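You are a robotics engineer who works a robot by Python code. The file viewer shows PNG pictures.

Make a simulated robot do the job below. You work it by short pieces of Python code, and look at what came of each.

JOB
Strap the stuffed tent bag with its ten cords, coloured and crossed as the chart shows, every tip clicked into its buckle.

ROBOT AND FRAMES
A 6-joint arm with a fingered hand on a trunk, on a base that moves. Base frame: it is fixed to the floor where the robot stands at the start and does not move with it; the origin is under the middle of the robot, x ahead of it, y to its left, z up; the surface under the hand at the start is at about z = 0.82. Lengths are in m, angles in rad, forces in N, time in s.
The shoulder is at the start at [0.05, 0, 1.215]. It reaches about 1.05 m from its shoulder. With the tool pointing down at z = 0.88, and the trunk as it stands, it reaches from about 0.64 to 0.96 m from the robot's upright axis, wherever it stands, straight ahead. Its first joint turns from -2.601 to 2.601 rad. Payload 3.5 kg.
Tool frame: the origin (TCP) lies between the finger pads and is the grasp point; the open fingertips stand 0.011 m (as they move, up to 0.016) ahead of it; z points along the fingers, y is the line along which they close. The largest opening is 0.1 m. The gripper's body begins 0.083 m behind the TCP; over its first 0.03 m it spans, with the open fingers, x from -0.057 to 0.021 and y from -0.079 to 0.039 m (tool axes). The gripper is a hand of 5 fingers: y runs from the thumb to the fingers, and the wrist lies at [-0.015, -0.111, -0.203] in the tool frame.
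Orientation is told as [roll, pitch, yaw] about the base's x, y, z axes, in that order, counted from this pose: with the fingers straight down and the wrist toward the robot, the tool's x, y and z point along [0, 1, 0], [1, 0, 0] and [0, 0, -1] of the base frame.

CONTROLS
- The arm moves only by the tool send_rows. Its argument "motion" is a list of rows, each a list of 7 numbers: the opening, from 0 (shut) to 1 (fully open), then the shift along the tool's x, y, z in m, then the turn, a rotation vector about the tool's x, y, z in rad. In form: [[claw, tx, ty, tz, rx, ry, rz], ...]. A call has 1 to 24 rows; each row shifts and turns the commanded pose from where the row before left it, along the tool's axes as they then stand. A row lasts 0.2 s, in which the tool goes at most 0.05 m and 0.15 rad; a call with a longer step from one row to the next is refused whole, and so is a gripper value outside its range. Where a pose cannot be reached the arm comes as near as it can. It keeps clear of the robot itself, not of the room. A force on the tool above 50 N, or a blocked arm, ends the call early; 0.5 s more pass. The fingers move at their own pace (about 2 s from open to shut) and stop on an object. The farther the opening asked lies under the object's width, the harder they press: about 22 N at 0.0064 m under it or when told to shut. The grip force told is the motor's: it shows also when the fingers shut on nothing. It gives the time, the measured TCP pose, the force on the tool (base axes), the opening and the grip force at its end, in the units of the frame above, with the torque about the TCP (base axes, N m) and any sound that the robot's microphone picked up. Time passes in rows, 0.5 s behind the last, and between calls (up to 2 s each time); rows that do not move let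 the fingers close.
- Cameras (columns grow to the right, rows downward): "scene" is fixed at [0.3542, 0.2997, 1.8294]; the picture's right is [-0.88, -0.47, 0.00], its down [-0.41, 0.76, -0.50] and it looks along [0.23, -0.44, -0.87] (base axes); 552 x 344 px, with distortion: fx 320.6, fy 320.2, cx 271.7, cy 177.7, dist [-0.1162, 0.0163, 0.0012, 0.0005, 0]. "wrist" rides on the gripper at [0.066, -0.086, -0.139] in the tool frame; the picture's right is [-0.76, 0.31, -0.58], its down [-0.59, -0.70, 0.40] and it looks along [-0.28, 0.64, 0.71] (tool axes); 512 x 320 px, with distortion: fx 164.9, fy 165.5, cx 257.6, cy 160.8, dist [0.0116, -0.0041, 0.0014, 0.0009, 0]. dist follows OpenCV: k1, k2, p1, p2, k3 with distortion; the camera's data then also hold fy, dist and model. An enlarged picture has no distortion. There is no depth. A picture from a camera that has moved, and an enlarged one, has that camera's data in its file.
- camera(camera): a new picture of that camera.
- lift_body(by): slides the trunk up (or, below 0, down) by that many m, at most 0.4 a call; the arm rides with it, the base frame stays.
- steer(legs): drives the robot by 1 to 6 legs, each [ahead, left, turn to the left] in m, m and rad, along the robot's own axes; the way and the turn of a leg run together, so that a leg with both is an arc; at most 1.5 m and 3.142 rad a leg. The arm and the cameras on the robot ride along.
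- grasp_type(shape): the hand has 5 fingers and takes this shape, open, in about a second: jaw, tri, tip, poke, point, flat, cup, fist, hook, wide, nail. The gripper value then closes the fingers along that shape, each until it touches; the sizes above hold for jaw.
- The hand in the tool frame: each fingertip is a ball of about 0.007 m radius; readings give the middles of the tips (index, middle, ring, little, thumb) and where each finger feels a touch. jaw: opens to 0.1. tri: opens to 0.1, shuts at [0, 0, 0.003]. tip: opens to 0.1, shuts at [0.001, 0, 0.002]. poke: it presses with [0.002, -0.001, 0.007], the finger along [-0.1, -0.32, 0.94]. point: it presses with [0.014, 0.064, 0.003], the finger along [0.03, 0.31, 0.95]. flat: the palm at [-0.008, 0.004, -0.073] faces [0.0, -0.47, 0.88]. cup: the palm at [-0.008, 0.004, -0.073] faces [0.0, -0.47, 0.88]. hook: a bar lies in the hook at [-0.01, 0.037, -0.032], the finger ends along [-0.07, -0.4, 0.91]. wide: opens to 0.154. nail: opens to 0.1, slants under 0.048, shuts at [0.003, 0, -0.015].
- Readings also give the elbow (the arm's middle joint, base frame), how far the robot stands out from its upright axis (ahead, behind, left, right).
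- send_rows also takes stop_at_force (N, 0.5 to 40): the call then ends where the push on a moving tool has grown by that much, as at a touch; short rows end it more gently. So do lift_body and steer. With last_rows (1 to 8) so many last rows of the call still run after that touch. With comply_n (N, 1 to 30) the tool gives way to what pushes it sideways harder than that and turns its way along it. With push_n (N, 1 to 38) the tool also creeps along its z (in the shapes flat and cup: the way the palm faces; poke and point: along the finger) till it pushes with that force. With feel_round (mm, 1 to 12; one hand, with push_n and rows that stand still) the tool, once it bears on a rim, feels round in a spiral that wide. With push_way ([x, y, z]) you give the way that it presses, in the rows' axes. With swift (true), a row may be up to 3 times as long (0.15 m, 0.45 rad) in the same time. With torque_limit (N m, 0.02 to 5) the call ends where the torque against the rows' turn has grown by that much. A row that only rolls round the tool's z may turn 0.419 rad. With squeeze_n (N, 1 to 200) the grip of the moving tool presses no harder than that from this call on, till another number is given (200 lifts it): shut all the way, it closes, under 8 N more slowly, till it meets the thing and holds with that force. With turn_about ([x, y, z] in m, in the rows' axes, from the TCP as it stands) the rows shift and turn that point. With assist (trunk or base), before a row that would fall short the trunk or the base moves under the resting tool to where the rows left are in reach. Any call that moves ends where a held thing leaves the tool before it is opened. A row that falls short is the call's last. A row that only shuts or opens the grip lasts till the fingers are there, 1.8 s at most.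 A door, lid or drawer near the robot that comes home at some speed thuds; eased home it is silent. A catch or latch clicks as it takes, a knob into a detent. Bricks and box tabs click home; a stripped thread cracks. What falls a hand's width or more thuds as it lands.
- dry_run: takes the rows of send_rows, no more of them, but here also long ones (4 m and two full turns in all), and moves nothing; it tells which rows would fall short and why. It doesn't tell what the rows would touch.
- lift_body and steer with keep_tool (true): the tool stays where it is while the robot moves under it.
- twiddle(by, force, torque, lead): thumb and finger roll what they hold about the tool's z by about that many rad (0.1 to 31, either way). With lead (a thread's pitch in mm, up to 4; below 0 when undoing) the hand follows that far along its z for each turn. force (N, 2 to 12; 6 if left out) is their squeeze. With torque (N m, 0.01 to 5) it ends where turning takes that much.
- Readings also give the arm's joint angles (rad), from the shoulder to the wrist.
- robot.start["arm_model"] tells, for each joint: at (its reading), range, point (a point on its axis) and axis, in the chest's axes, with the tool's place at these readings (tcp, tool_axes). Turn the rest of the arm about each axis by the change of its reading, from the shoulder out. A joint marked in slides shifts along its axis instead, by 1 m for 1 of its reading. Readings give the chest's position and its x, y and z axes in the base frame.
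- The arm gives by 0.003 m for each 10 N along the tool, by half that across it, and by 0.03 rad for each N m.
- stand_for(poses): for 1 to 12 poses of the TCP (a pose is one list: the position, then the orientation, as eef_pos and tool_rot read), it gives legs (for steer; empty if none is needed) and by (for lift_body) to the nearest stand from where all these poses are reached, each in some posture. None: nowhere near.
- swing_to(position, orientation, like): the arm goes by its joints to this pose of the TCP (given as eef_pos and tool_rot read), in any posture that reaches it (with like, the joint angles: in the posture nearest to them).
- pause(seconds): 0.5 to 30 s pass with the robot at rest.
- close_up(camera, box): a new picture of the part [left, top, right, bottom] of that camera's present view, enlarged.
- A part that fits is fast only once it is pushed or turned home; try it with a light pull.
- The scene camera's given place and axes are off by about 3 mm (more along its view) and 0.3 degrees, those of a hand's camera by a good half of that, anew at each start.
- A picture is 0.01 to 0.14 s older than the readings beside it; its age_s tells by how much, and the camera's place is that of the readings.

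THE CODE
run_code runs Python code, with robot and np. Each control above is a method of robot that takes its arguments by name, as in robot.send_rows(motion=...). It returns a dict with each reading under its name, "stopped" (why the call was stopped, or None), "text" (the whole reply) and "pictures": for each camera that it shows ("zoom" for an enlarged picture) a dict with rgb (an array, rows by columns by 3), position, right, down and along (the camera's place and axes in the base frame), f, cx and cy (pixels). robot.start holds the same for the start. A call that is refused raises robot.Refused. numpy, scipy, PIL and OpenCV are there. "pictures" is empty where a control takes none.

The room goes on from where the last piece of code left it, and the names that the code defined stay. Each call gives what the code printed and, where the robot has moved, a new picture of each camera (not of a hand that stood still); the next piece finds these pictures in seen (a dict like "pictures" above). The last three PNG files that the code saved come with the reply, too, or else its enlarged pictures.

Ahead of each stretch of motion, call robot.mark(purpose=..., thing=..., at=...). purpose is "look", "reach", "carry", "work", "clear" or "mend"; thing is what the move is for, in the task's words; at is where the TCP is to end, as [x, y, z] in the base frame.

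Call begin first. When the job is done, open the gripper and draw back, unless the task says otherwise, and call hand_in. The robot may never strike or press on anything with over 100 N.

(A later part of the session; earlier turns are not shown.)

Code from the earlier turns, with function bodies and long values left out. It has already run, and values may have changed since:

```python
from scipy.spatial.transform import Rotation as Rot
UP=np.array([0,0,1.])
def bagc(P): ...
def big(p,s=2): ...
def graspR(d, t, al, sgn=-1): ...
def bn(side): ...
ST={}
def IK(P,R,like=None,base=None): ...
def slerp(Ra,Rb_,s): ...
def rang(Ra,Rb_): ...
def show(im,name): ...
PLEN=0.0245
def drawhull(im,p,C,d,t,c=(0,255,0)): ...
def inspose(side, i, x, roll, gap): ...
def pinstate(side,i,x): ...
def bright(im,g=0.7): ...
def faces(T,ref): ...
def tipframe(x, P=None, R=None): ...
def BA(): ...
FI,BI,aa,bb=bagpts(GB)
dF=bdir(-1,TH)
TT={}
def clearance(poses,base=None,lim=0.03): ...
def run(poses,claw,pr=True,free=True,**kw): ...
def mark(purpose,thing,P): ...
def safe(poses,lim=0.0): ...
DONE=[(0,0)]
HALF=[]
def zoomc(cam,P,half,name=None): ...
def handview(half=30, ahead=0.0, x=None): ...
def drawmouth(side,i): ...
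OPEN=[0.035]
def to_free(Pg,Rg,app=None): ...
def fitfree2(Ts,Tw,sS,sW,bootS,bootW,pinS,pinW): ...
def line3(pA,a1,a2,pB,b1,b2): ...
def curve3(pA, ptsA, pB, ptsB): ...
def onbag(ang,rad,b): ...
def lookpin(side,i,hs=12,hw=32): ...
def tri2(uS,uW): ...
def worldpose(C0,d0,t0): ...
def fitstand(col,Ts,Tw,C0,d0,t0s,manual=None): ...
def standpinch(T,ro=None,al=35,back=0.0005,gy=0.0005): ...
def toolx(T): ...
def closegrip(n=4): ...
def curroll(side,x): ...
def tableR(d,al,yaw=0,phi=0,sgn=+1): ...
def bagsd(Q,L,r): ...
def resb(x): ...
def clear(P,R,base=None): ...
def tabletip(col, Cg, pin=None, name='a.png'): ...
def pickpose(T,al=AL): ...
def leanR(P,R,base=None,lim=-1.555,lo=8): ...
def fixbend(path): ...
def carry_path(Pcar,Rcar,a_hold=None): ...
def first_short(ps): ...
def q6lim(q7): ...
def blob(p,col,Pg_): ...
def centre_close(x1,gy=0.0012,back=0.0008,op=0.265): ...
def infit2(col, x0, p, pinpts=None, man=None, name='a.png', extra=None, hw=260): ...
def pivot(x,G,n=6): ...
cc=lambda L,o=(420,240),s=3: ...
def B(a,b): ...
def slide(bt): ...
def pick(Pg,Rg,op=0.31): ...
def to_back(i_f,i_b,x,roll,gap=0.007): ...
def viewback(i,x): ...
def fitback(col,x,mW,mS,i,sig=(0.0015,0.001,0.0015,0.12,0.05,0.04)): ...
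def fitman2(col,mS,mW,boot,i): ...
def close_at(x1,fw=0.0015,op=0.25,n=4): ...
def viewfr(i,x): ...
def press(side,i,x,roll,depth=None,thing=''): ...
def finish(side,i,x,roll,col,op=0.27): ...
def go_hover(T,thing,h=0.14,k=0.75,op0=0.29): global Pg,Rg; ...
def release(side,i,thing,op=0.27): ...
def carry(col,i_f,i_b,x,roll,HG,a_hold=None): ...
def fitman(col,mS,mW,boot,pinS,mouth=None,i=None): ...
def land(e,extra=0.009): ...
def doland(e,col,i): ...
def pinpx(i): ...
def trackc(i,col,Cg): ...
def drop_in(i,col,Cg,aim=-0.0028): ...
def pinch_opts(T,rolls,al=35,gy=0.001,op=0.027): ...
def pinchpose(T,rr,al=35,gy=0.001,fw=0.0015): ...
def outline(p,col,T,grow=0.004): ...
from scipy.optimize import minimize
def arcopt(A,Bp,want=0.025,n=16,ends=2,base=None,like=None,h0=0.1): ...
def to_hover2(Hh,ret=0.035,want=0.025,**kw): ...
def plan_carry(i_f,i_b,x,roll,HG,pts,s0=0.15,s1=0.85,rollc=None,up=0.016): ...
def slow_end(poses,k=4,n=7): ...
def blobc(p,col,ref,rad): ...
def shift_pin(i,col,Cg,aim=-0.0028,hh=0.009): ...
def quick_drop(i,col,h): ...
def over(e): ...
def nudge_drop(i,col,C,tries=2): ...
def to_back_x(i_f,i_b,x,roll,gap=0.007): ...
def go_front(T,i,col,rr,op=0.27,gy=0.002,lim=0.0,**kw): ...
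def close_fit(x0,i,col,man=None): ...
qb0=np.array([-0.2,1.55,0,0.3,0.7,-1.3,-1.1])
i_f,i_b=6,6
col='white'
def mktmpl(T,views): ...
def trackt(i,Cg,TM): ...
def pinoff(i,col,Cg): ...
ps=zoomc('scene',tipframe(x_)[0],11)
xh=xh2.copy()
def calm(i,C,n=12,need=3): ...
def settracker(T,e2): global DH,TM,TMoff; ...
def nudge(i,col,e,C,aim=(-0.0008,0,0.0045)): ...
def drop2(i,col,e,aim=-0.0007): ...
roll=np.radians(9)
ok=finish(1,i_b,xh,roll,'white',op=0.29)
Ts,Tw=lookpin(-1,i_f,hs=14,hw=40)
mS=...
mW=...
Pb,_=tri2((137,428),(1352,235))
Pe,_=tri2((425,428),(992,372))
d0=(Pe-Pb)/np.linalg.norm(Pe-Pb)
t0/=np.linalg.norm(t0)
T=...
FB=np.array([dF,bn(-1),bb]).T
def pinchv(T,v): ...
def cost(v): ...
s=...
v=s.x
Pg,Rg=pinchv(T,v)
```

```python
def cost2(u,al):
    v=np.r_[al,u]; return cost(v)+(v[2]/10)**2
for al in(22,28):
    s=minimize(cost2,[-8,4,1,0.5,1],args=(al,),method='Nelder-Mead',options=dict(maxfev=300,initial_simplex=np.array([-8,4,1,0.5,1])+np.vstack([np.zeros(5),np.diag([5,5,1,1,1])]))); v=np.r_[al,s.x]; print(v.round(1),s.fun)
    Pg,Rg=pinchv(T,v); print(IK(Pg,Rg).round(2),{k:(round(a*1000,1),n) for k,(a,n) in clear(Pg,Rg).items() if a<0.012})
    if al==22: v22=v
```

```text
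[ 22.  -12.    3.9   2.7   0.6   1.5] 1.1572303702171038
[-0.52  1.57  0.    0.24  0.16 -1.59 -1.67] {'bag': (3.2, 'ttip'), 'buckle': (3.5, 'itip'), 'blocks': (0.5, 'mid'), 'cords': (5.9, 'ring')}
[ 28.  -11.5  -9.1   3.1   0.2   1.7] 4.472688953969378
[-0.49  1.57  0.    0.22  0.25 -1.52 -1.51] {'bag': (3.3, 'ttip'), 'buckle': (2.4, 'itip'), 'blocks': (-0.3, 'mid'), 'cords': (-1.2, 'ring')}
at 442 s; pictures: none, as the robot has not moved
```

```python
v=np.array([18,-10,3,2.0,0.6,1.3]); Pg,Rg=pinchv(T,v); OPEN[0]=0.024
print(IK(Pg,Rg).round(2),{k:(round(a*1000,1),n) for k,(a,n) in clear(Pg,Rg).items() if a<0.012})
poses=fixbend(to_free(Pg,Rg))[:-3]
if safe(poses,0):
    mark('reach','white tip leaning at front buckle 7',Pg); r=run(poses,[0.27]*2+[0.24]*(len(poses)-2))
    x0=toolx(T); print(x0[:3]*1000,np.degrees(x0[3:]),r['fingertips'])
    p=handview(40,0.005,x0); im=bright(big(p),0.85); im2=im.copy(); drawhull(im2,p,*tipframe(x0)); drawmouth(-1,i_f)(im2,p); show(np.vstack([im[60:560],im2[60:560]]),'a.png')
```

```text
[-0.53  1.57  0.    0.22  0.14 -1.51 -1.69] {'bag': (3.9, 'ttip'), 'buckle': (2.8, 'itip'), 'blocks': (1.7, 'mid'), 'cords': (7.5, 'ring')}
n 11 bad [] min [ 1.558  0.215  0.141 -1.579 -1.677] max [ 1.663  0.323  0.718 -1.427 -1.08 ] maxstep 0.07
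clear {'bag': (19, 'ttip', 10), 'buckle': (6, 'itip', 10), 'blocks': (1, 'itip', 10), 'cords': (16, 'itip', 10)}
t 444.3 P [-0.0711 -0.0492  0.9969] F [0.  0.4 0.3] ff 0.1 q [ 0.22   0.138 -1.531 -1.677] err [ 1.3 -0.7 -0.9] 0.002 touch [] []
[-1.0775  1.3717 18.0247] [161.4407  -2.9419   9.9137] [[-0.001, 0.0186, 0.0041], [-0.0086, -0.0118, -0.0323], [-0.0236, -0.0178, -0.0406], [-0.0331, -0.016, -0.0488], [0.0007, -0.0197, 0.003]]
at 444 s; pictures: scene, wrist, a.png
```

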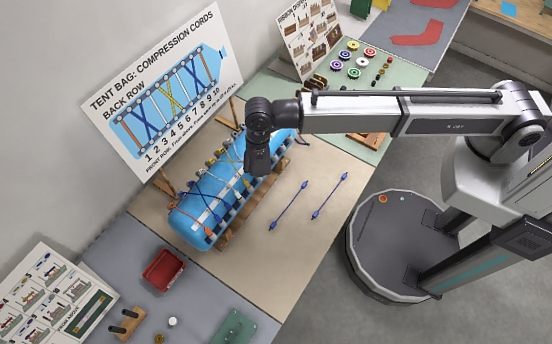

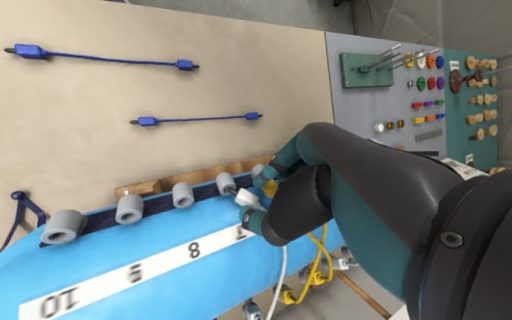

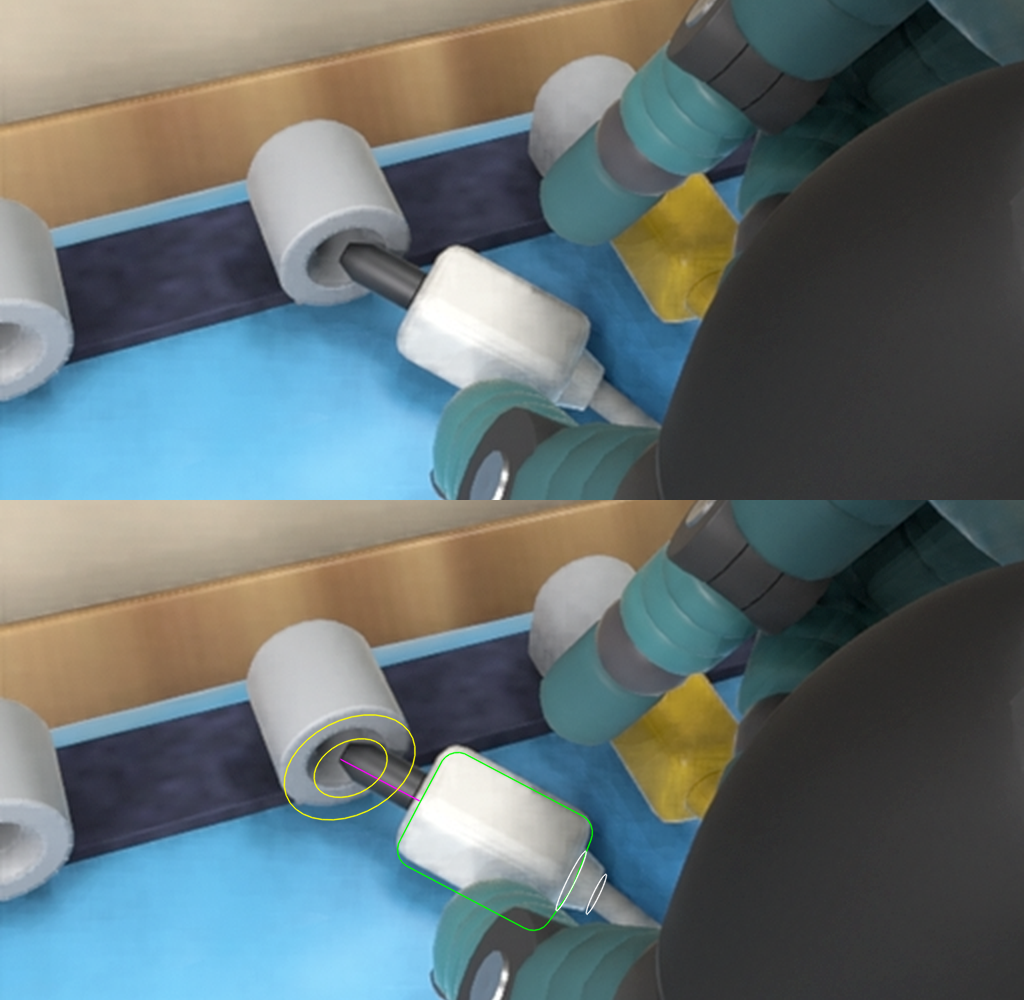

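```python
Pg2=Pg+Rg[:,1]*0.0005
r=run([(Pg2-Rg[:,2]*s,Rg) for s in(0.011,0.006,0.002,0)],0.24,free=False,stop_at_force=4)
x0=toolx(T); x0[1]+=0.0008; print(x0[:3]*1000,np.degrees(x0[3:]),r['fingertips'][0],r['fingertips'][4]); p=viewfr(i_f,x0)
```

```text
t 445.6 P [-0.0666 -0.0525  0.9833] F [0.7 0.  0.1] ff 0.0 q [ 0.222  0.14  -1.513 -1.688] err [ 0.2  0.8 -0.4] 0.005 touch [True, False, False, False, False] []
[-0.6708  0.7332  2.5074] [161.422   -2.9478   9.6852] [0.001, 0.0185, 0.0044] [0.0007, -0.0197, 0.003]
at 446 s; pictures: scene, wrist, a.png
```

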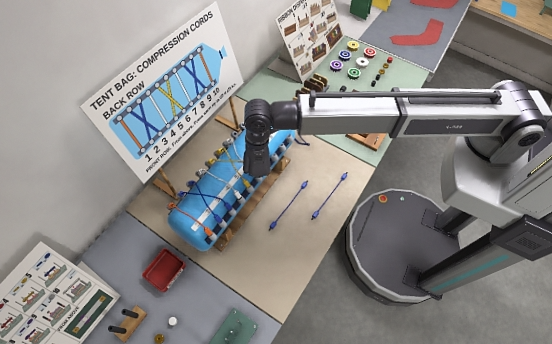

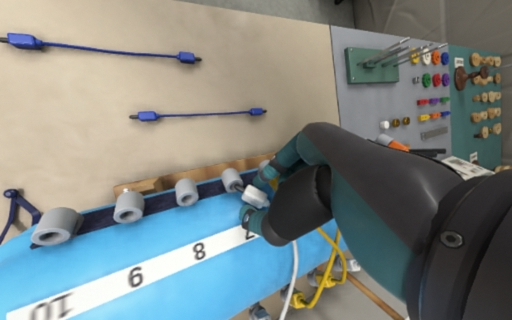

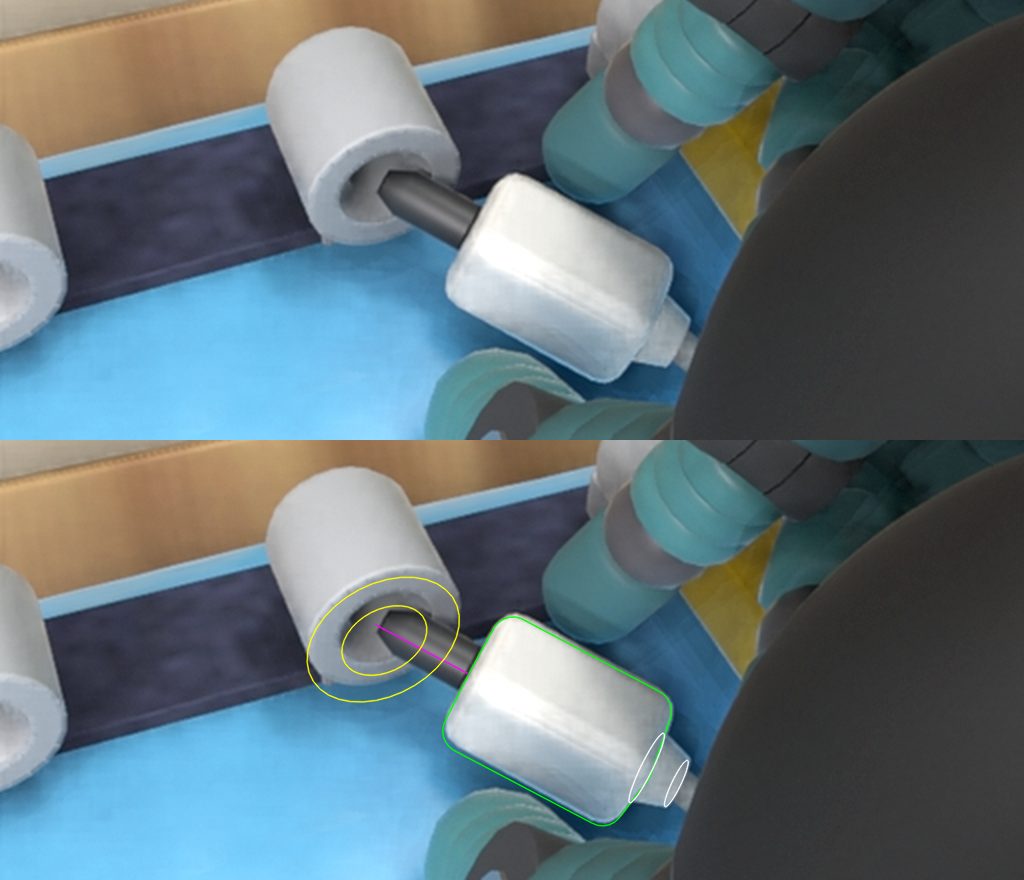

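```python
print(r['touch'])
P0,Rc=ST['cmd']; G=(P0-Rc[:,1]*0.0015,Rc)
r=run([G]*6,[0.24,0.24,0,0,0,0],free=False); t=r['touch']; print(t,r['fingertips'][0],r['fingertips'][4])
x1=x0.copy(); x1[1]=(t[0][1]+t[4][1])/2; x1[4]=0.03; x1[5]=0.03; p=viewfr(i_f,x1)
```

```text
[[-0.0038, 0.0233, -0.017], None, None, None, None]
t 448.2 P [-0.0671 -0.0534  0.984 ] F [ 0.01 -0.07 -0.13] ff 22.2 q [ 0.22   0.14  -1.513 -1.689] err [-1.1  1.1 -0.4] 0.005 touch [True, False, False, False, True] []
[[0.0012, 0.0101, 0.0036], None, None, None, [-0.0005, -0.0044, 0.0023]] [0.0006, 0.0125, 0.0029] [0.0002, -0.0091, 0.0022]
at 448 s; pictures: scene, wrist, a.png
```

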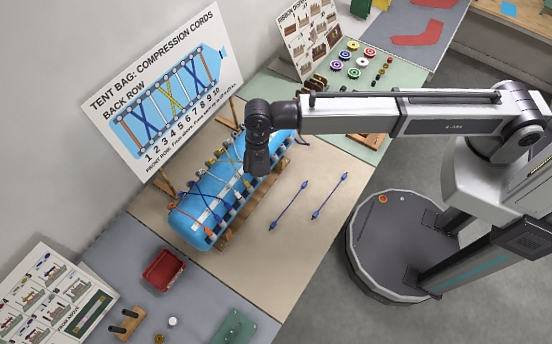

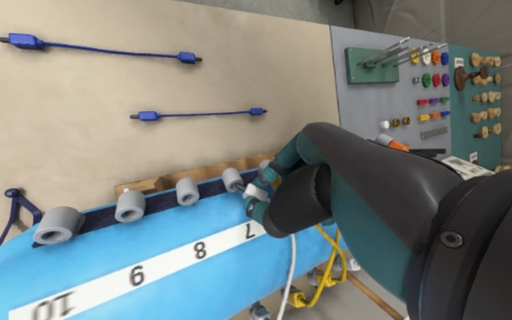

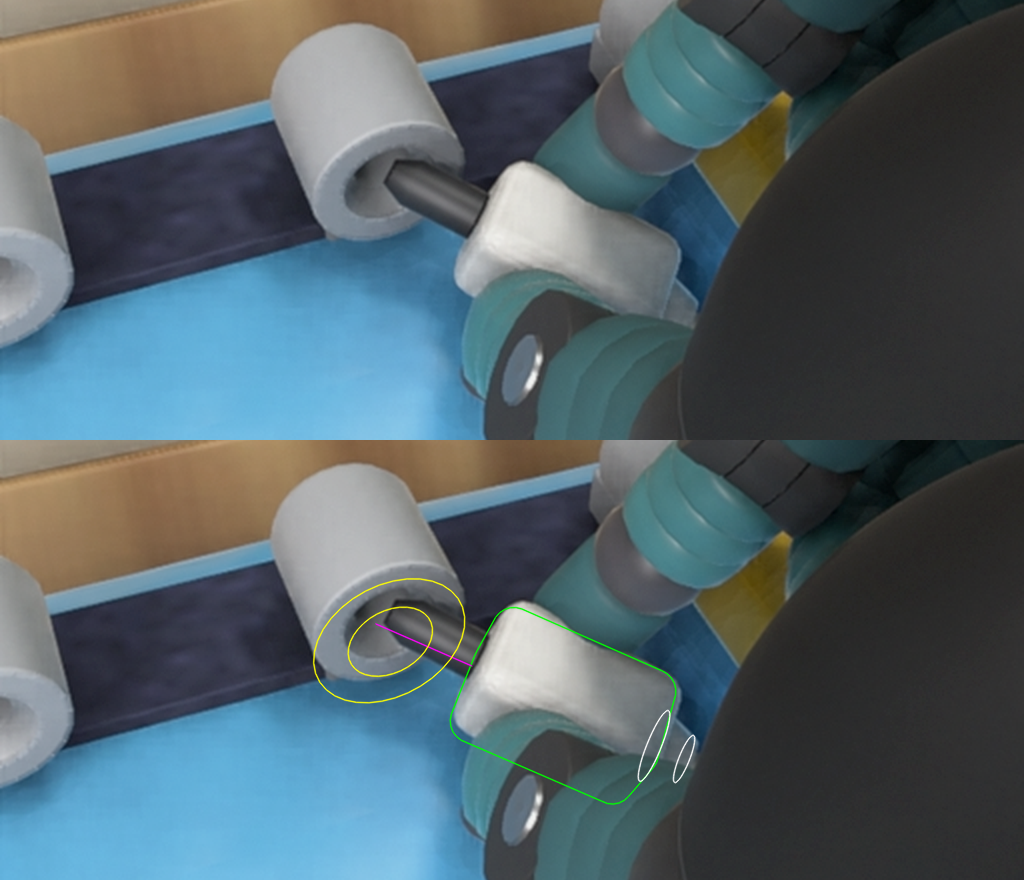

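```python
p=viewfr(i_f,x1); up=lambda L:[(u,v+100) for u,v in L]
man=up([(455,275),(457,255),(470,233),(490,195),(508,167),(524,161),(545,170),(640,218),(672,237),(680,252),(675,280),(664,310),(462,290)])
x1b=x1.copy(); x1b[4]=0
xf=infit2('white',x1b,p,pinpts=up([(387,177),(479,215)]),man=man,name='b.png',extra=drawmouth(-1,i_f)); print(pinstate(-1,i_f,xf),np.degrees(curroll(-1,xf)),tipframe(xf)[1]@FB)
for rd in(0,8,15):
    G=inspose(-1,i_f,xf,np.radians(rd),0.003); G2=inspose(-1,i_f,xf,np.radians(rd),-0.0205); print(rd,IK(*G).round(3),IK(*G2).round(3),rang(G[1],ST['R'])); OPEN[0]=0.02; clearance([G,inspose(-1,i_f,xf,np.radians(rd),-0.013)])
```

```text
rms 1.36 in hand [-0.6  3.1  1.2] [166.8   3.3   3.1] pin [23.2  1.7  6.8]
[-0.8838  5.4892 -1.0681] 12.258016793761792 [ 0.5087  0.3973 -0.7638]
0 [-0.45   1.42   0.     0.035  0.616 -0.47  -1.712] [-0.462  1.378  0.     0.029  0.65  -0.428 -1.748] 1.037170804565561
clear {'bag': (7, 'ttip', 1), 'buckle': (5, 'itip', 1), 'blocks': (16, 'itip', 1), 'cords': (23, 'itip', 0)}
8 [-0.509  1.436  0.     0.038  0.187 -0.446 -1.272] [-0.523  1.394  0.     0.031  0.178 -0.402 -1.259] 1.0470804262898346
clear {'bag': (7, 'itip', 1), 'buckle': (5, 'itip', 1), 'blocks': (12, 'imid', 1), 'cords': (20, 'imid', 0)}
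15 [-0.56   1.449  0.     0.045 -0.163 -0.493 -0.912] [-0.574  1.407  0.     0.038 -0.202 -0.455 -0.865] 1.0693495458993059
clear {'bag': (5, 'itip', 1), 'buckle': (5, 'itip', 1), 'blocks': (8, 'imid', 1), 'cords': (15, 'imid', 0)}
at 448 s; pictures: a.png, b.png
```

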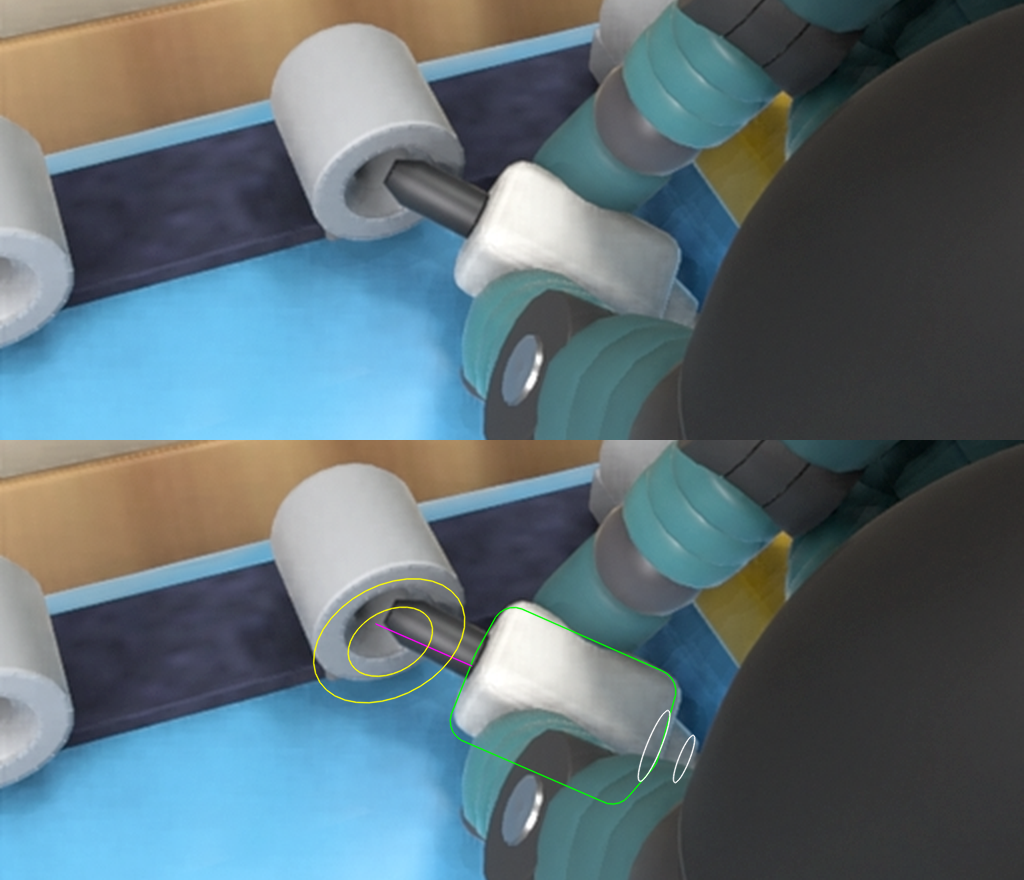

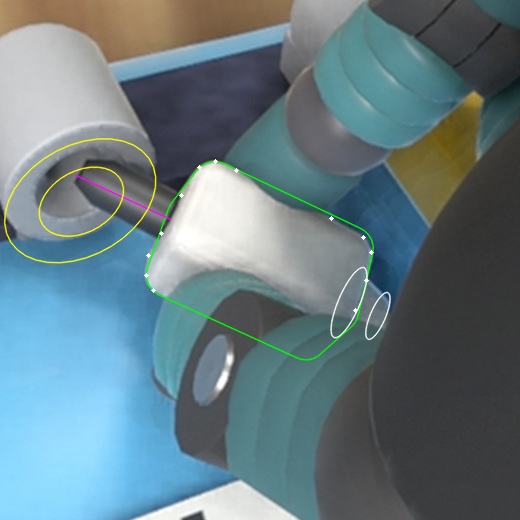

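```python
xf=np.array([-0.0007,0.0031,0.0014,np.radians(163.5),np.radians(1.2),0.03]); rollf=np.radians(5)
G=inspose(-1,i_f,xf,rollf,0.0035); poses=pivot(xf,G,10)+[G]; OPEN[0]=0.018
def viewfr2(i,x):
    global p,ps
    p=handview(40,0.012,x); im=bright(big(p),0.8); im2=im.copy(); drawhull(im2,p,*tipframe(x)); drawmouth(-1,i)(im2,p); show(np.vstack([im[100:540],im2[100:540]]),'a.png')
    ps=zoomc('scene',FI[i]-dF*0.015,14); im=bright(big(ps),0.75); drawhull(im,ps,*tipframe(x)); drawmouth(-1,i)(im,ps); show(im,'b.png'); print(pinstate(-1,i,x),ST['r']['touch'])
if safe(poses,-0.001):
    mark('carry','white tip into line with front buckle 7',G[0]); r=run(poses,0); viewfr2(i_f,xf)
```

```text
n 11 bad [] min [ 1.458  0.045  0.17  -1.419 -1.657] max [ 1.575  0.198  0.288 -0.537 -1.367] maxstep 0.1
clear {'bag': (5, 'itip', 1), 'buckle': (8, 'itip', 0), 'blocks': (3, 'mid', 0), 'cords': (6, 'ring', 0)}
t 450.7 P [-0.0686 -0.0722  0.9967] F [-0.4 -0.2 -0.3] ff 21.7 q [ 0.045  0.297 -0.532 -1.377] err [-2.7  0.  -0.2] 0.009 touch [True, False, False, False, True] []
[-2.8885  0.8865 -0.088 ] [[0.0009, 0.0095, 0.0035], None, None, None, [0.0, -0.0038, 0.0025]]
at 451 s; pictures: scene, wrist, a.png, b.png
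```

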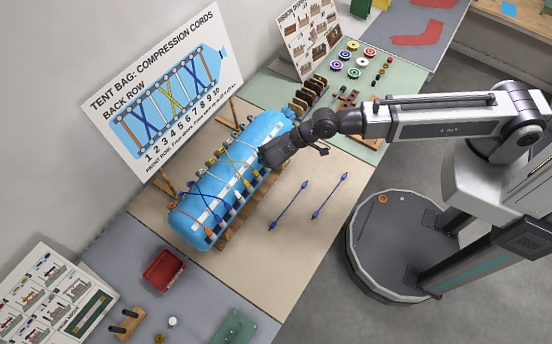

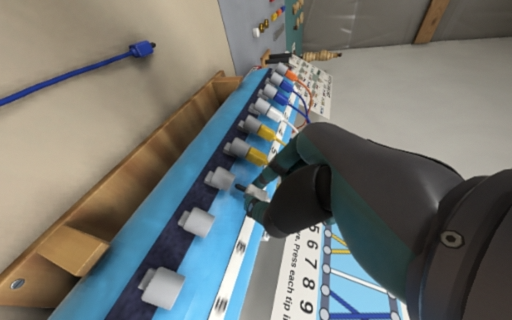

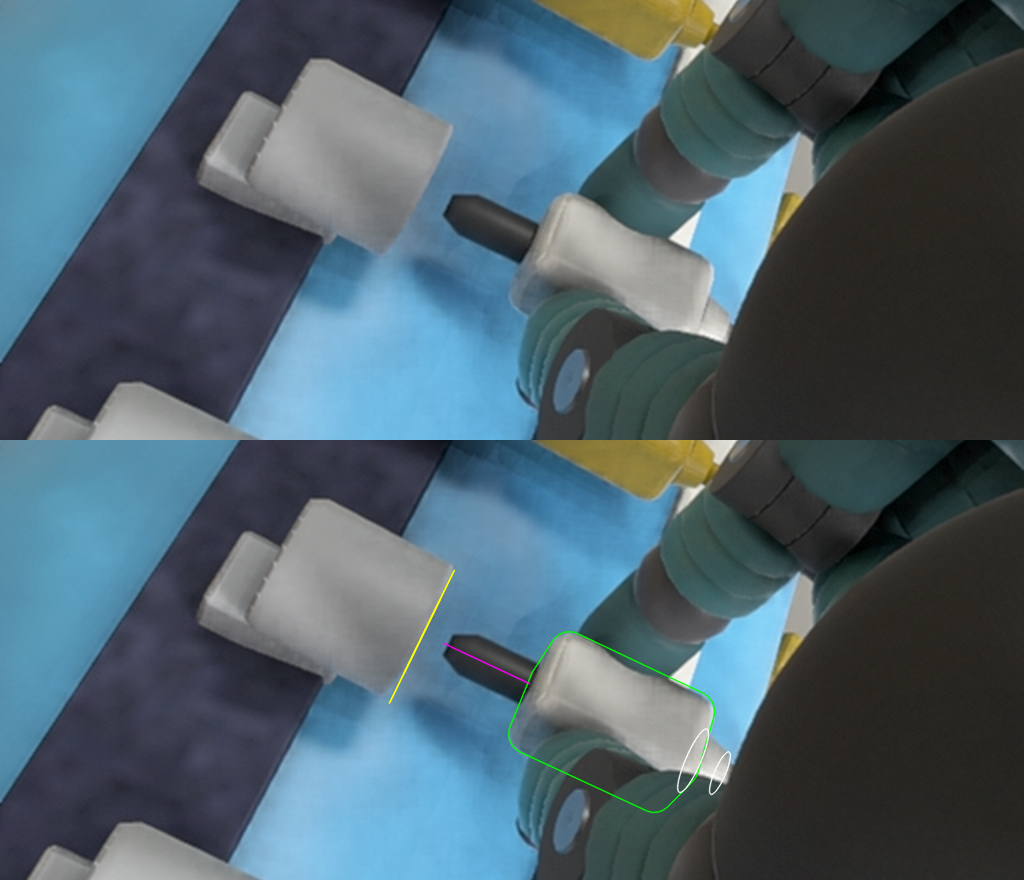

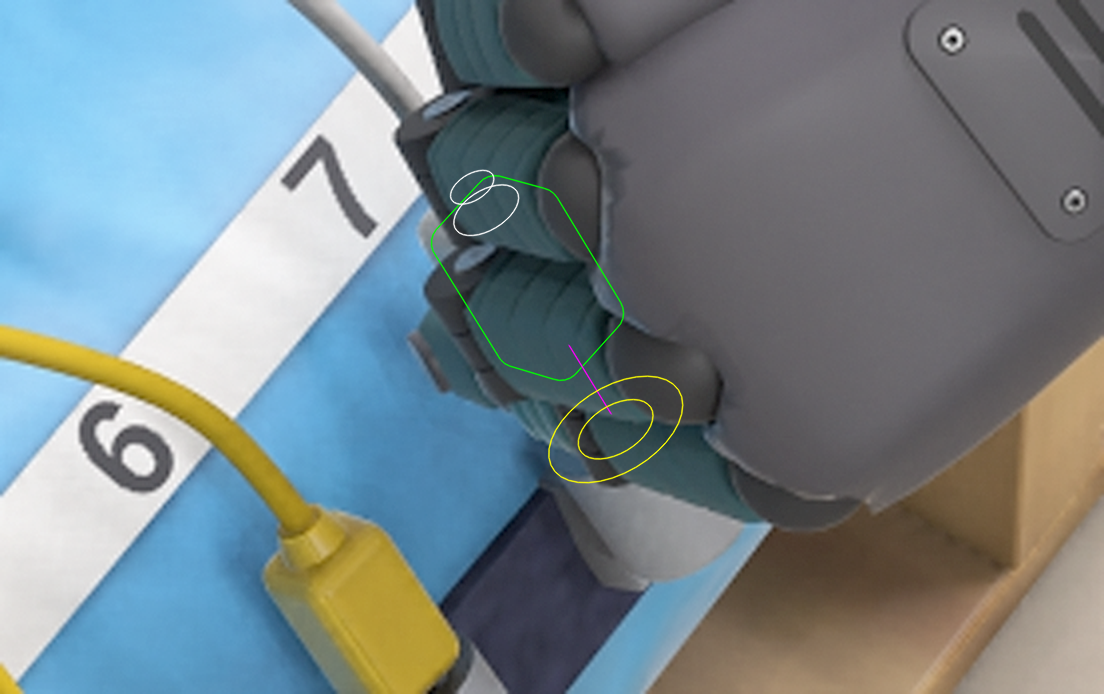

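```python
xf[1]-=0.0006; OPEN[0]=0.02
ok=finish(-1,i_f,xf,rollf,col,op=0.28); print(ok)
if ok: HALF.clear(); DONE.append((i_f,i_b))
p=viewfr(i_f,xf)
```

```text
clear {'bag': (8, 'itip', 0), 'buckle': (5, 'itip', 0)}
t 452.7 P [-0.0762 -0.0713  0.9813] F [ 5.48  1.48 13.12] ff 22.2 q [ 0.04   0.276 -0.483 -1.349] err [ 1.7 -0.1  5.2] 0.013 touch [True, False, False, False, True] ['heard: snap']
pin [15.1  0.9  0.3] F [-14.   2.   2.]
pull: pin [11.  -0.5 -1.2] F [ 7.6  1.9 -3.5] None
t 456.1 P [-0.0734 -0.0719  0.9847] F [-0.85 -0.11 -0.13] ff 0.0 q [ 0.044  0.274 -0.517 -1.356] err [-2.  -0.3 -2.7] 0.008 touch [] []
True
at 456 s; pictures: scene, wrist, a.png
```

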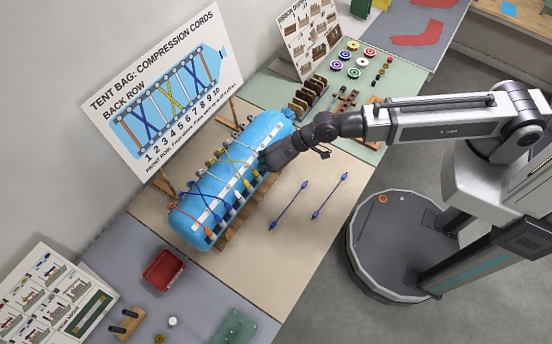

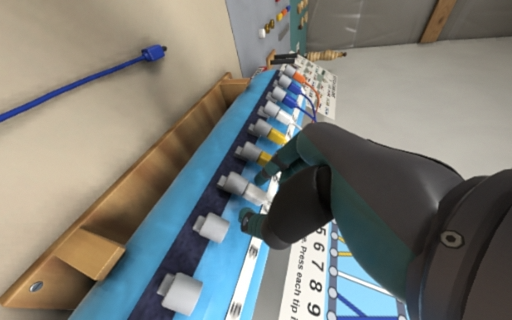

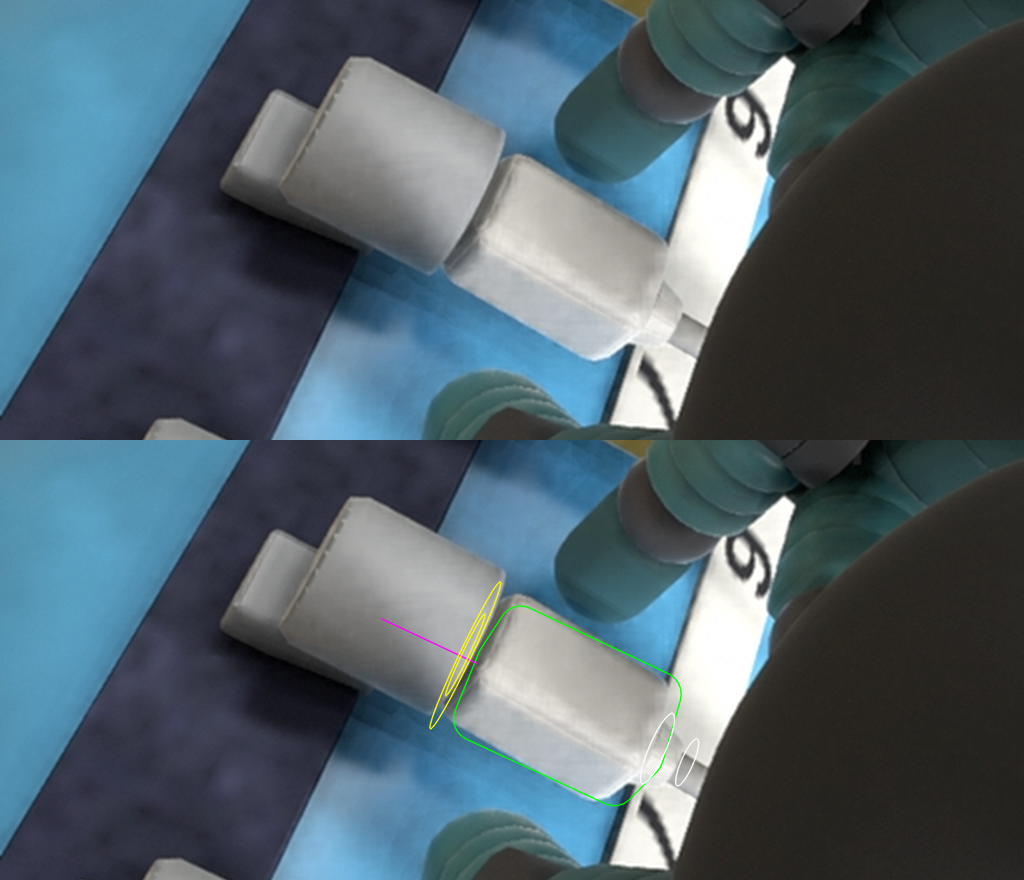

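```python
for k,n in(('B1','a.png'),('B2','b.png')):
    old=TT[k]; TT[k]=tabletip('blue',old,name=n); print(k,((TT[k][0]-old[0])*1000).round(1))
T=TT['B1']; Pg,Rg=pickpose(T); Hh=(Pg-Rg[:,2]*0.012+UP*0.014,Rg); OPEN[0]=0.03
poses=to_hover2(Hh,want=0.025); print(safe(poses,0)); print([tuple(bagc(P).round(3).tolist()) for P,R in poses])
```

```text
dir diff -1.5
[-0.1869 -0.1494  0.828 ] [-0.0437 -0.999   0.    ]
B1 [ 0.1 -0.6  0. ]
dir diff -2.3
[-0.29   -0.2606  0.828 ] [-0.0631 -0.998   0.    ]
B2 [-0.2 -0.5  0. ]
n 16 bad [] min [ 1.215  0.026 -0.997 -1.56  -1.323] max [ 1.486  0.146  0.251 -0.535  0.88 ] maxstep 0.21
clear {'table': (23, 'itip', 15), 'bag': (25, 'itip', 0), 'buckle': (18, 'itip', 0), 'blocks': (8, 'itip', 0), 'cords': (16, 'itip', 0)}
True
[(-0.083, -0.071, 0.999), (-0.107, -0.068, 1.0), (-0.12, -0.067, 0.985), (-0.132, -0.068, 0.97), (-0.143, -0.07, 0.955), (-0.152, -0.073, 0.94), (-0.159, -0.078, 0.927), (-0.165, -0.084, 0.916), (-0.17, -0.09, 0.905), (-0.174, -0.097, 0.896), (-0.178, -0.104, 0.887), (-0.18, -0.113, 0.878), (-0.183, -0.121, 0.869), (-0.185, -0.13, 0.861), (-0.187, -0.136, 0.856), (-0.187, -0.138, 0.854)]
at 456 s; pictures: scene, wrist, a.png, b.png
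```

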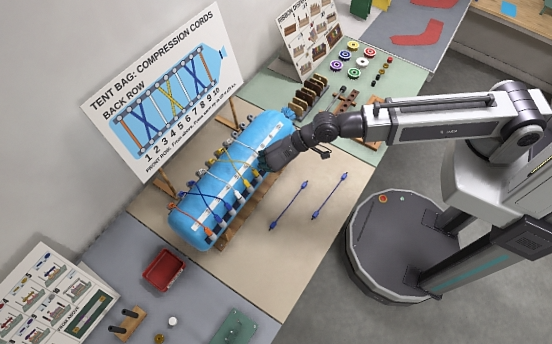

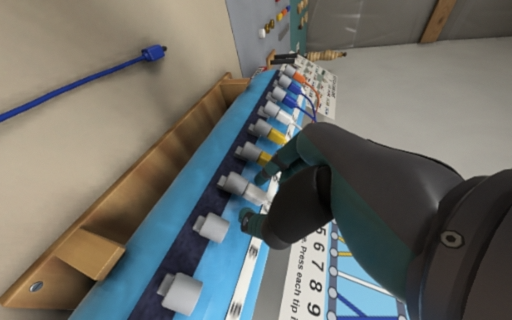

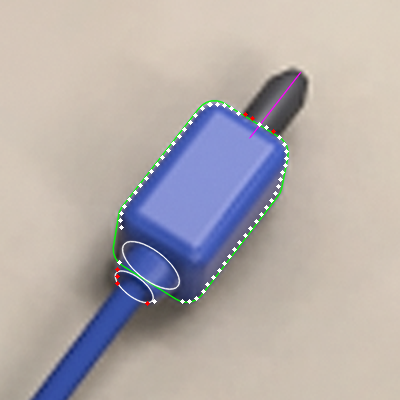

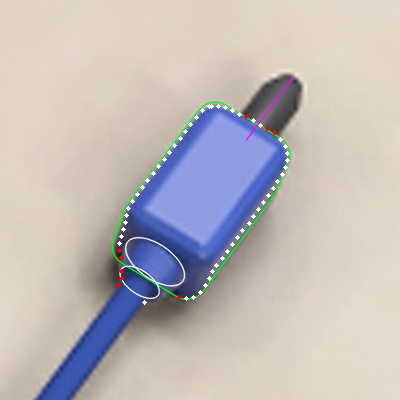

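```python
mark('reach','blue cord for front buckle 8',Pg); run(poses,[0.28]*2+[0.31]*(len(poses)-2))
p=handview(45); im=bright(big(p),0.9); drawhull(im,p,*T); show(im,'a.png')
```

```text
t 459.7 P [-0.1869 -0.1379  0.8532] F [-0.4  0.9  0.2] ff 0.1 q [ 0.148 -0.997 -1.559  0.885] err [ 0.6  0.5 -0.4] 0.007 touch [] []
at 460 s; pictures: scene, wrist, a.png
```

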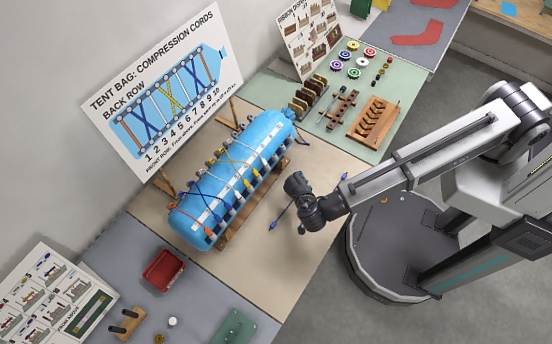

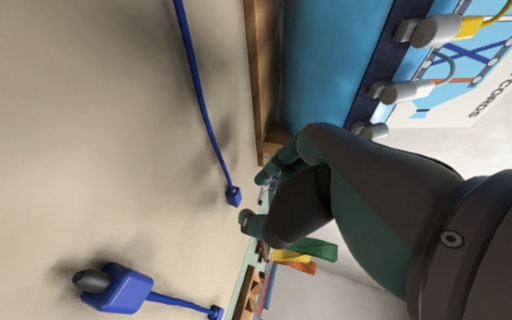

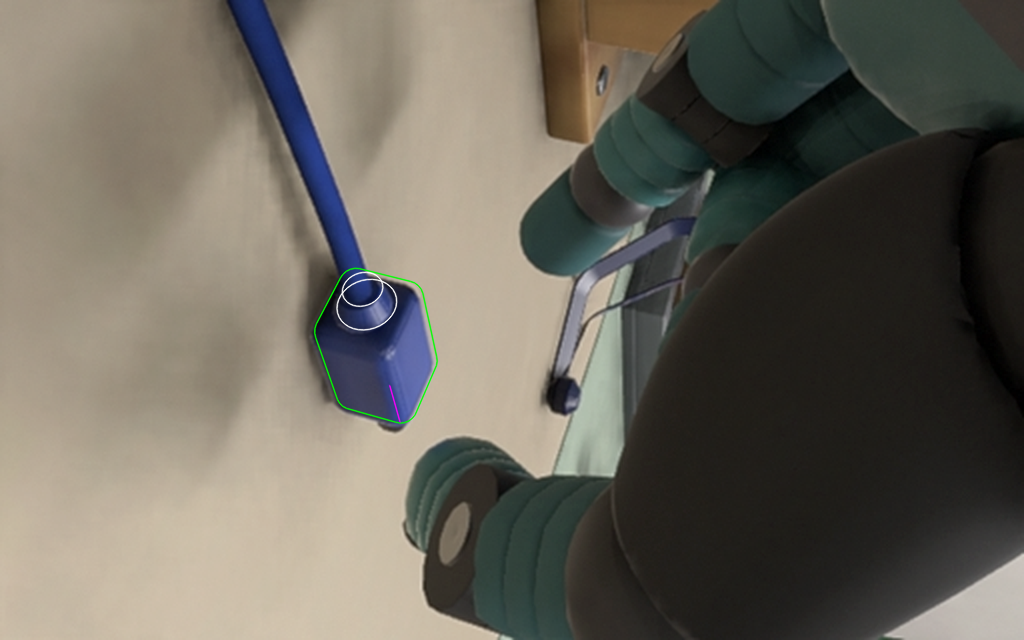

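```python
def pick(Pg,Rg,op=0.31):
    P0,Rc=ST['cmd']; poses=[(P0+(Pg-P0)*s,slerp(Rc,Rg,min(1,1.5*s))) for s in(0.3,0.65,0.88,0.97,1)]
    r=run(poses+[(Pg,Rg)]*5,[op]*4+[0.18,0.18]+[0]*4,free=False); t=r.get('touch'); print(t and (t[0],t[4]), r['fingertips'][0], r['fingertips'][4]); return r
r=pick(Pg+UP*0.0003,Rg)
x0=toolx(T); t=r['touch']; x0[1]=(t[0][1]+t[4][1])/2; print(x0[:3]*1000,np.degrees(x0[3:]))
p=handview(30); im=bright(big(p),0.7); im2=im.copy(); drawhull(im2,p,*tipframe(x0)); show(np.hstack([im[100:600,250:750],im2[100:600,250:750]]),'a.png')
```

```text
t 463.9 P [-0.1877 -0.1479  0.8322] F [0.21 0.1  0.64] ff 22.0 q [ 0.148 -0.998 -1.532  0.908] err [ 0.2 -0.3 -0. ] 0.003 touch [True, False, False, False, True] []
([0.0015, 0.0059, 0.0023], [0.0004, -0.0082, 0.0023]) [0.0014, 0.0092, 0.0017] [0.0, -0.0128, 0.003]
[ 2.2778 -1.15    3.8182] [49.9048  0.0746 -0.1146]
at 464 s; pictures: scene, wrist, a.png
```

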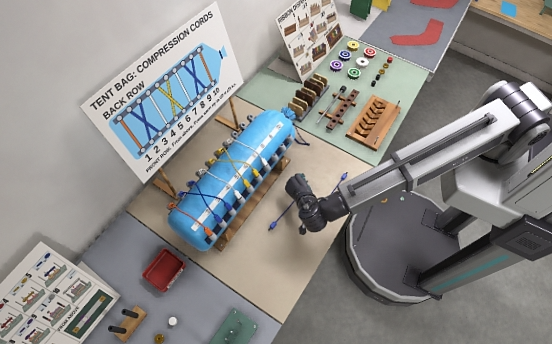

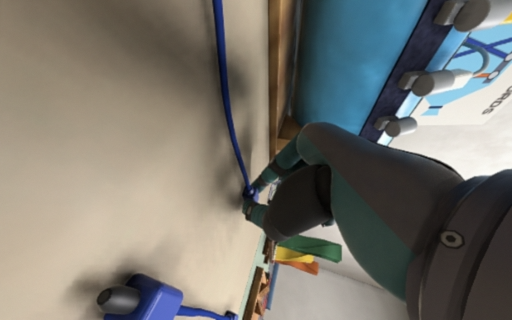

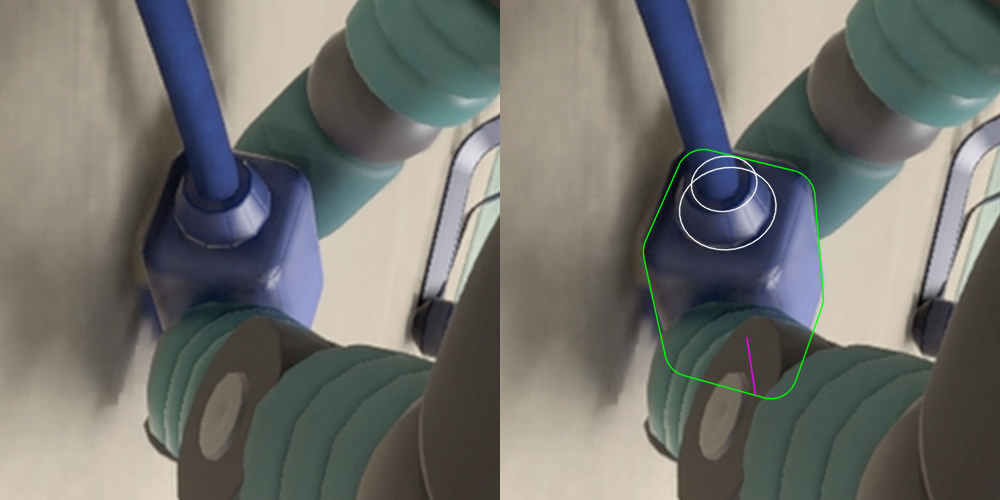

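```python
xh=np.array([0.0023,-0.001,0.0038,np.radians(49),np.radians(1),0]); i_f,i_b=7,8; col='blue'; roll=np.radians(16)
OPEN[0]=0.027; G=inspose(1,i_b,xh,roll,-0.013); print(IK(*G,like=qb0).round(3)); clearance([G])
HG=np.array([-0.083,0.037,-0.136]); OPEN[0]=0.016
poses=slow_end(plan_carry(i_f,i_b,xh,roll,HG,[(-0.195,-0.14,0.93),(-0.2,-0.13,1.07),(-0.16,-0.15,1.15)],s0=0.12,s1=0.85,up=0.014),4,7)
print([tuple(bagc(P).round(3).tolist()) for P,R in poses])
if safe(poses,0):
    mark('carry','blue cord over the bag, free pin to front buckle 8',poses[-1][0]); r=run(poses,0); print(r['touch'][0],r['touch'][4]); r=robot.pause(seconds=0.5)
```

```text
[-0.112  1.506  0.     0.272  0.79  -1.363 -1.162]
clear {'bag': (6, 'ttip', 0), 'buckle': (8, 'ttip', 0)}
lean 8.0
[(-0.189, -0.146, 0.852), (-0.191, -0.143, 0.891), (-0.191, -0.142, 0.921), (-0.191, -0.141, 0.945), (-0.189, -0.14, 0.971), (-0.186, -0.14, 0.994), (-0.181, -0.14, 1.018), (-0.174, -0.141, 1.04), (-0.167, -0.141, 1.058), (-0.157, -0.142, 1.076), (-0.146, -0.144, 1.09), (-0.134, -0.145, 1.103), (-0.12, -0.146, 1.112), (-0.106, -0.148, 1.119), (-0.09, -0.149, 1.124), (-0.076, -0.15, 1.127), (-0.06, -0.151, 1.129), (-0.046, -0.151, 1.128), (-0.033, -0.151, 1.128), (-0.021, -0.152, 1.126), (-0.012, -0.152, 1.125), (-0.004, -0.152, 1.123), (0.0, -0.152, 1.122), (0.002, -0.152, 1.122)]
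n 24 bad [] min [ 1.207  0.126 -0.999 -1.731 -1.084] max [ 1.775  0.182  0.741 -1.379  0.883] maxstep 0.14
clear {'table': (21, 'itip', 0)}
t 469.1 P [ 0.0015 -0.1516  1.1218] F [ 0.4  1.5 -1.1] ff 21.8 q [ 0.185  0.733 -1.377 -1.08 ] err [-0.1  0.4 -0.3] 0.006 touch [True, False, False, False, True] []
[0.0002, 0.0064, 0.0023] [0.0011, -0.0083, 0.0018]
at 470 s; pictures: scene, wrist
```

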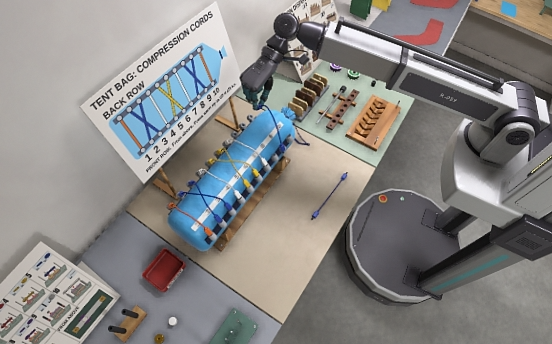

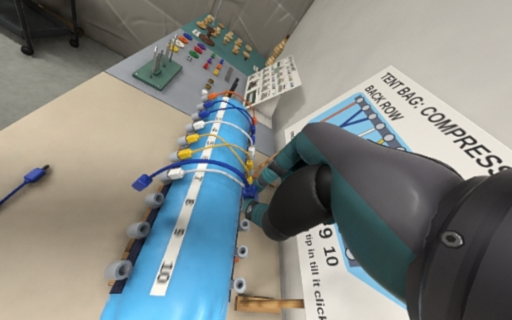

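```python
Ts,Tw=lookpin(-1,i_f,hs=14,hw=36)
```

```text
at 472 s; pictures: a.png
```

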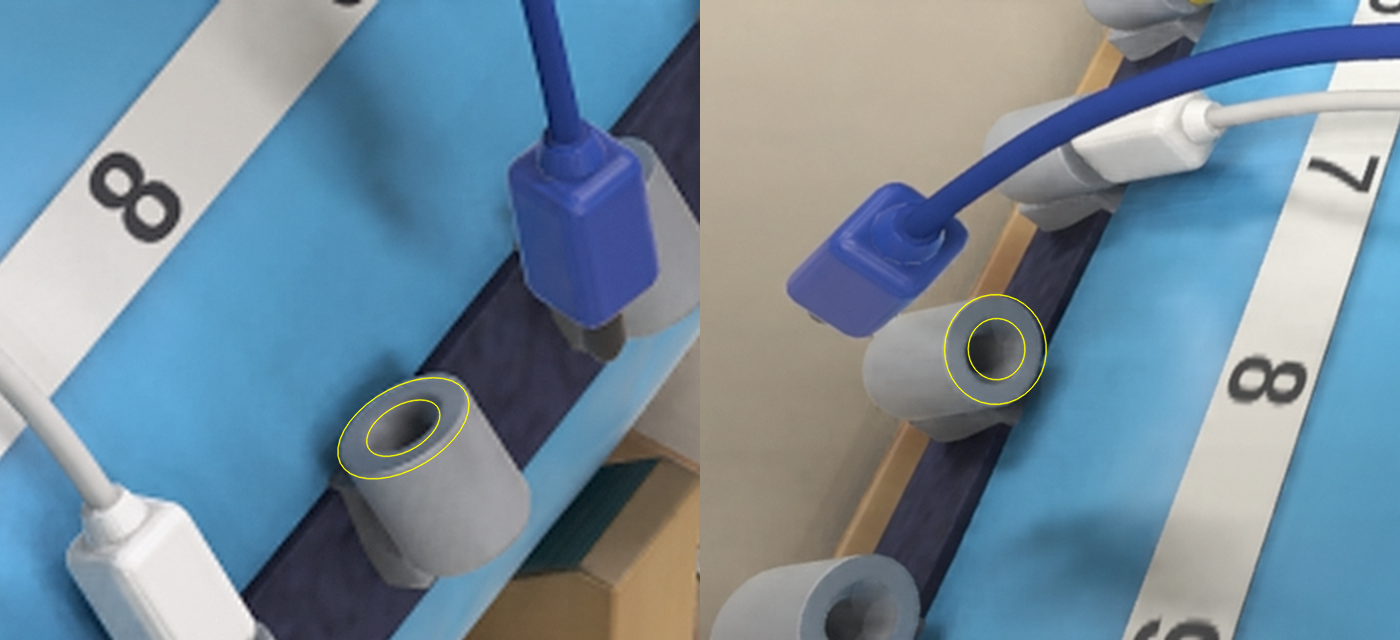

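```python
T,e2=fitman('blue',[(508,178),(513,162),(545,140),(585,120),(600,126),(636,155),(645,190),(652,230),(659,270),(652,285),(622,310),(594,329),(578,325),(527,285),(516,235)],
 [(786,288),(795,272),(830,238),(862,203),(888,183),(905,185),(962,224),(968,243),(940,272),(905,305),(866,337),(848,333),(815,312)],((567,140),(925,222)),(607,358),mouth=((403,428),(997,350)),i=i_f)
settracker(T,e2)
okc,C=calm(i_f,T[0],need=2,n=6)
```

```text
res mm 0.17 C [-0.0971 -0.1279  1.0176] d [-0.1966  0.0696 -0.978 ] t [-0.952   0.2252  0.2073] off [0.1 0.1 0.1 0. ]
mouth [ 0.1 -0.1 -0.3] pin-mouth [-23.7 -11.1  21.9] pin px [603.859  358.0383] hang [-0.104  0.026 -0.128]
match [0.99, 0.99] [0.0001, 0.0001] 472.1 [-23.5 -11.2  21.7] [-0.0002, 0.0106, 0.0022] [-0.0002, -0.012, 0.002]
match [0.99, 0.99] [0.0, 0.0] 472.6 [-23.5 -11.2  21.6] [-0.0002, 0.0106, 0.0022] [-0.0002, -0.012, 0.002]
match [0.99, 0.99] [0.0, 0.0] 473.1 [-23.5 -11.2  21.6] [-0.0002, 0.0106, 0.0022] [-0.0002, -0.012, 0.002]
at 473 s; pictures: scene, wrist, a.png
```

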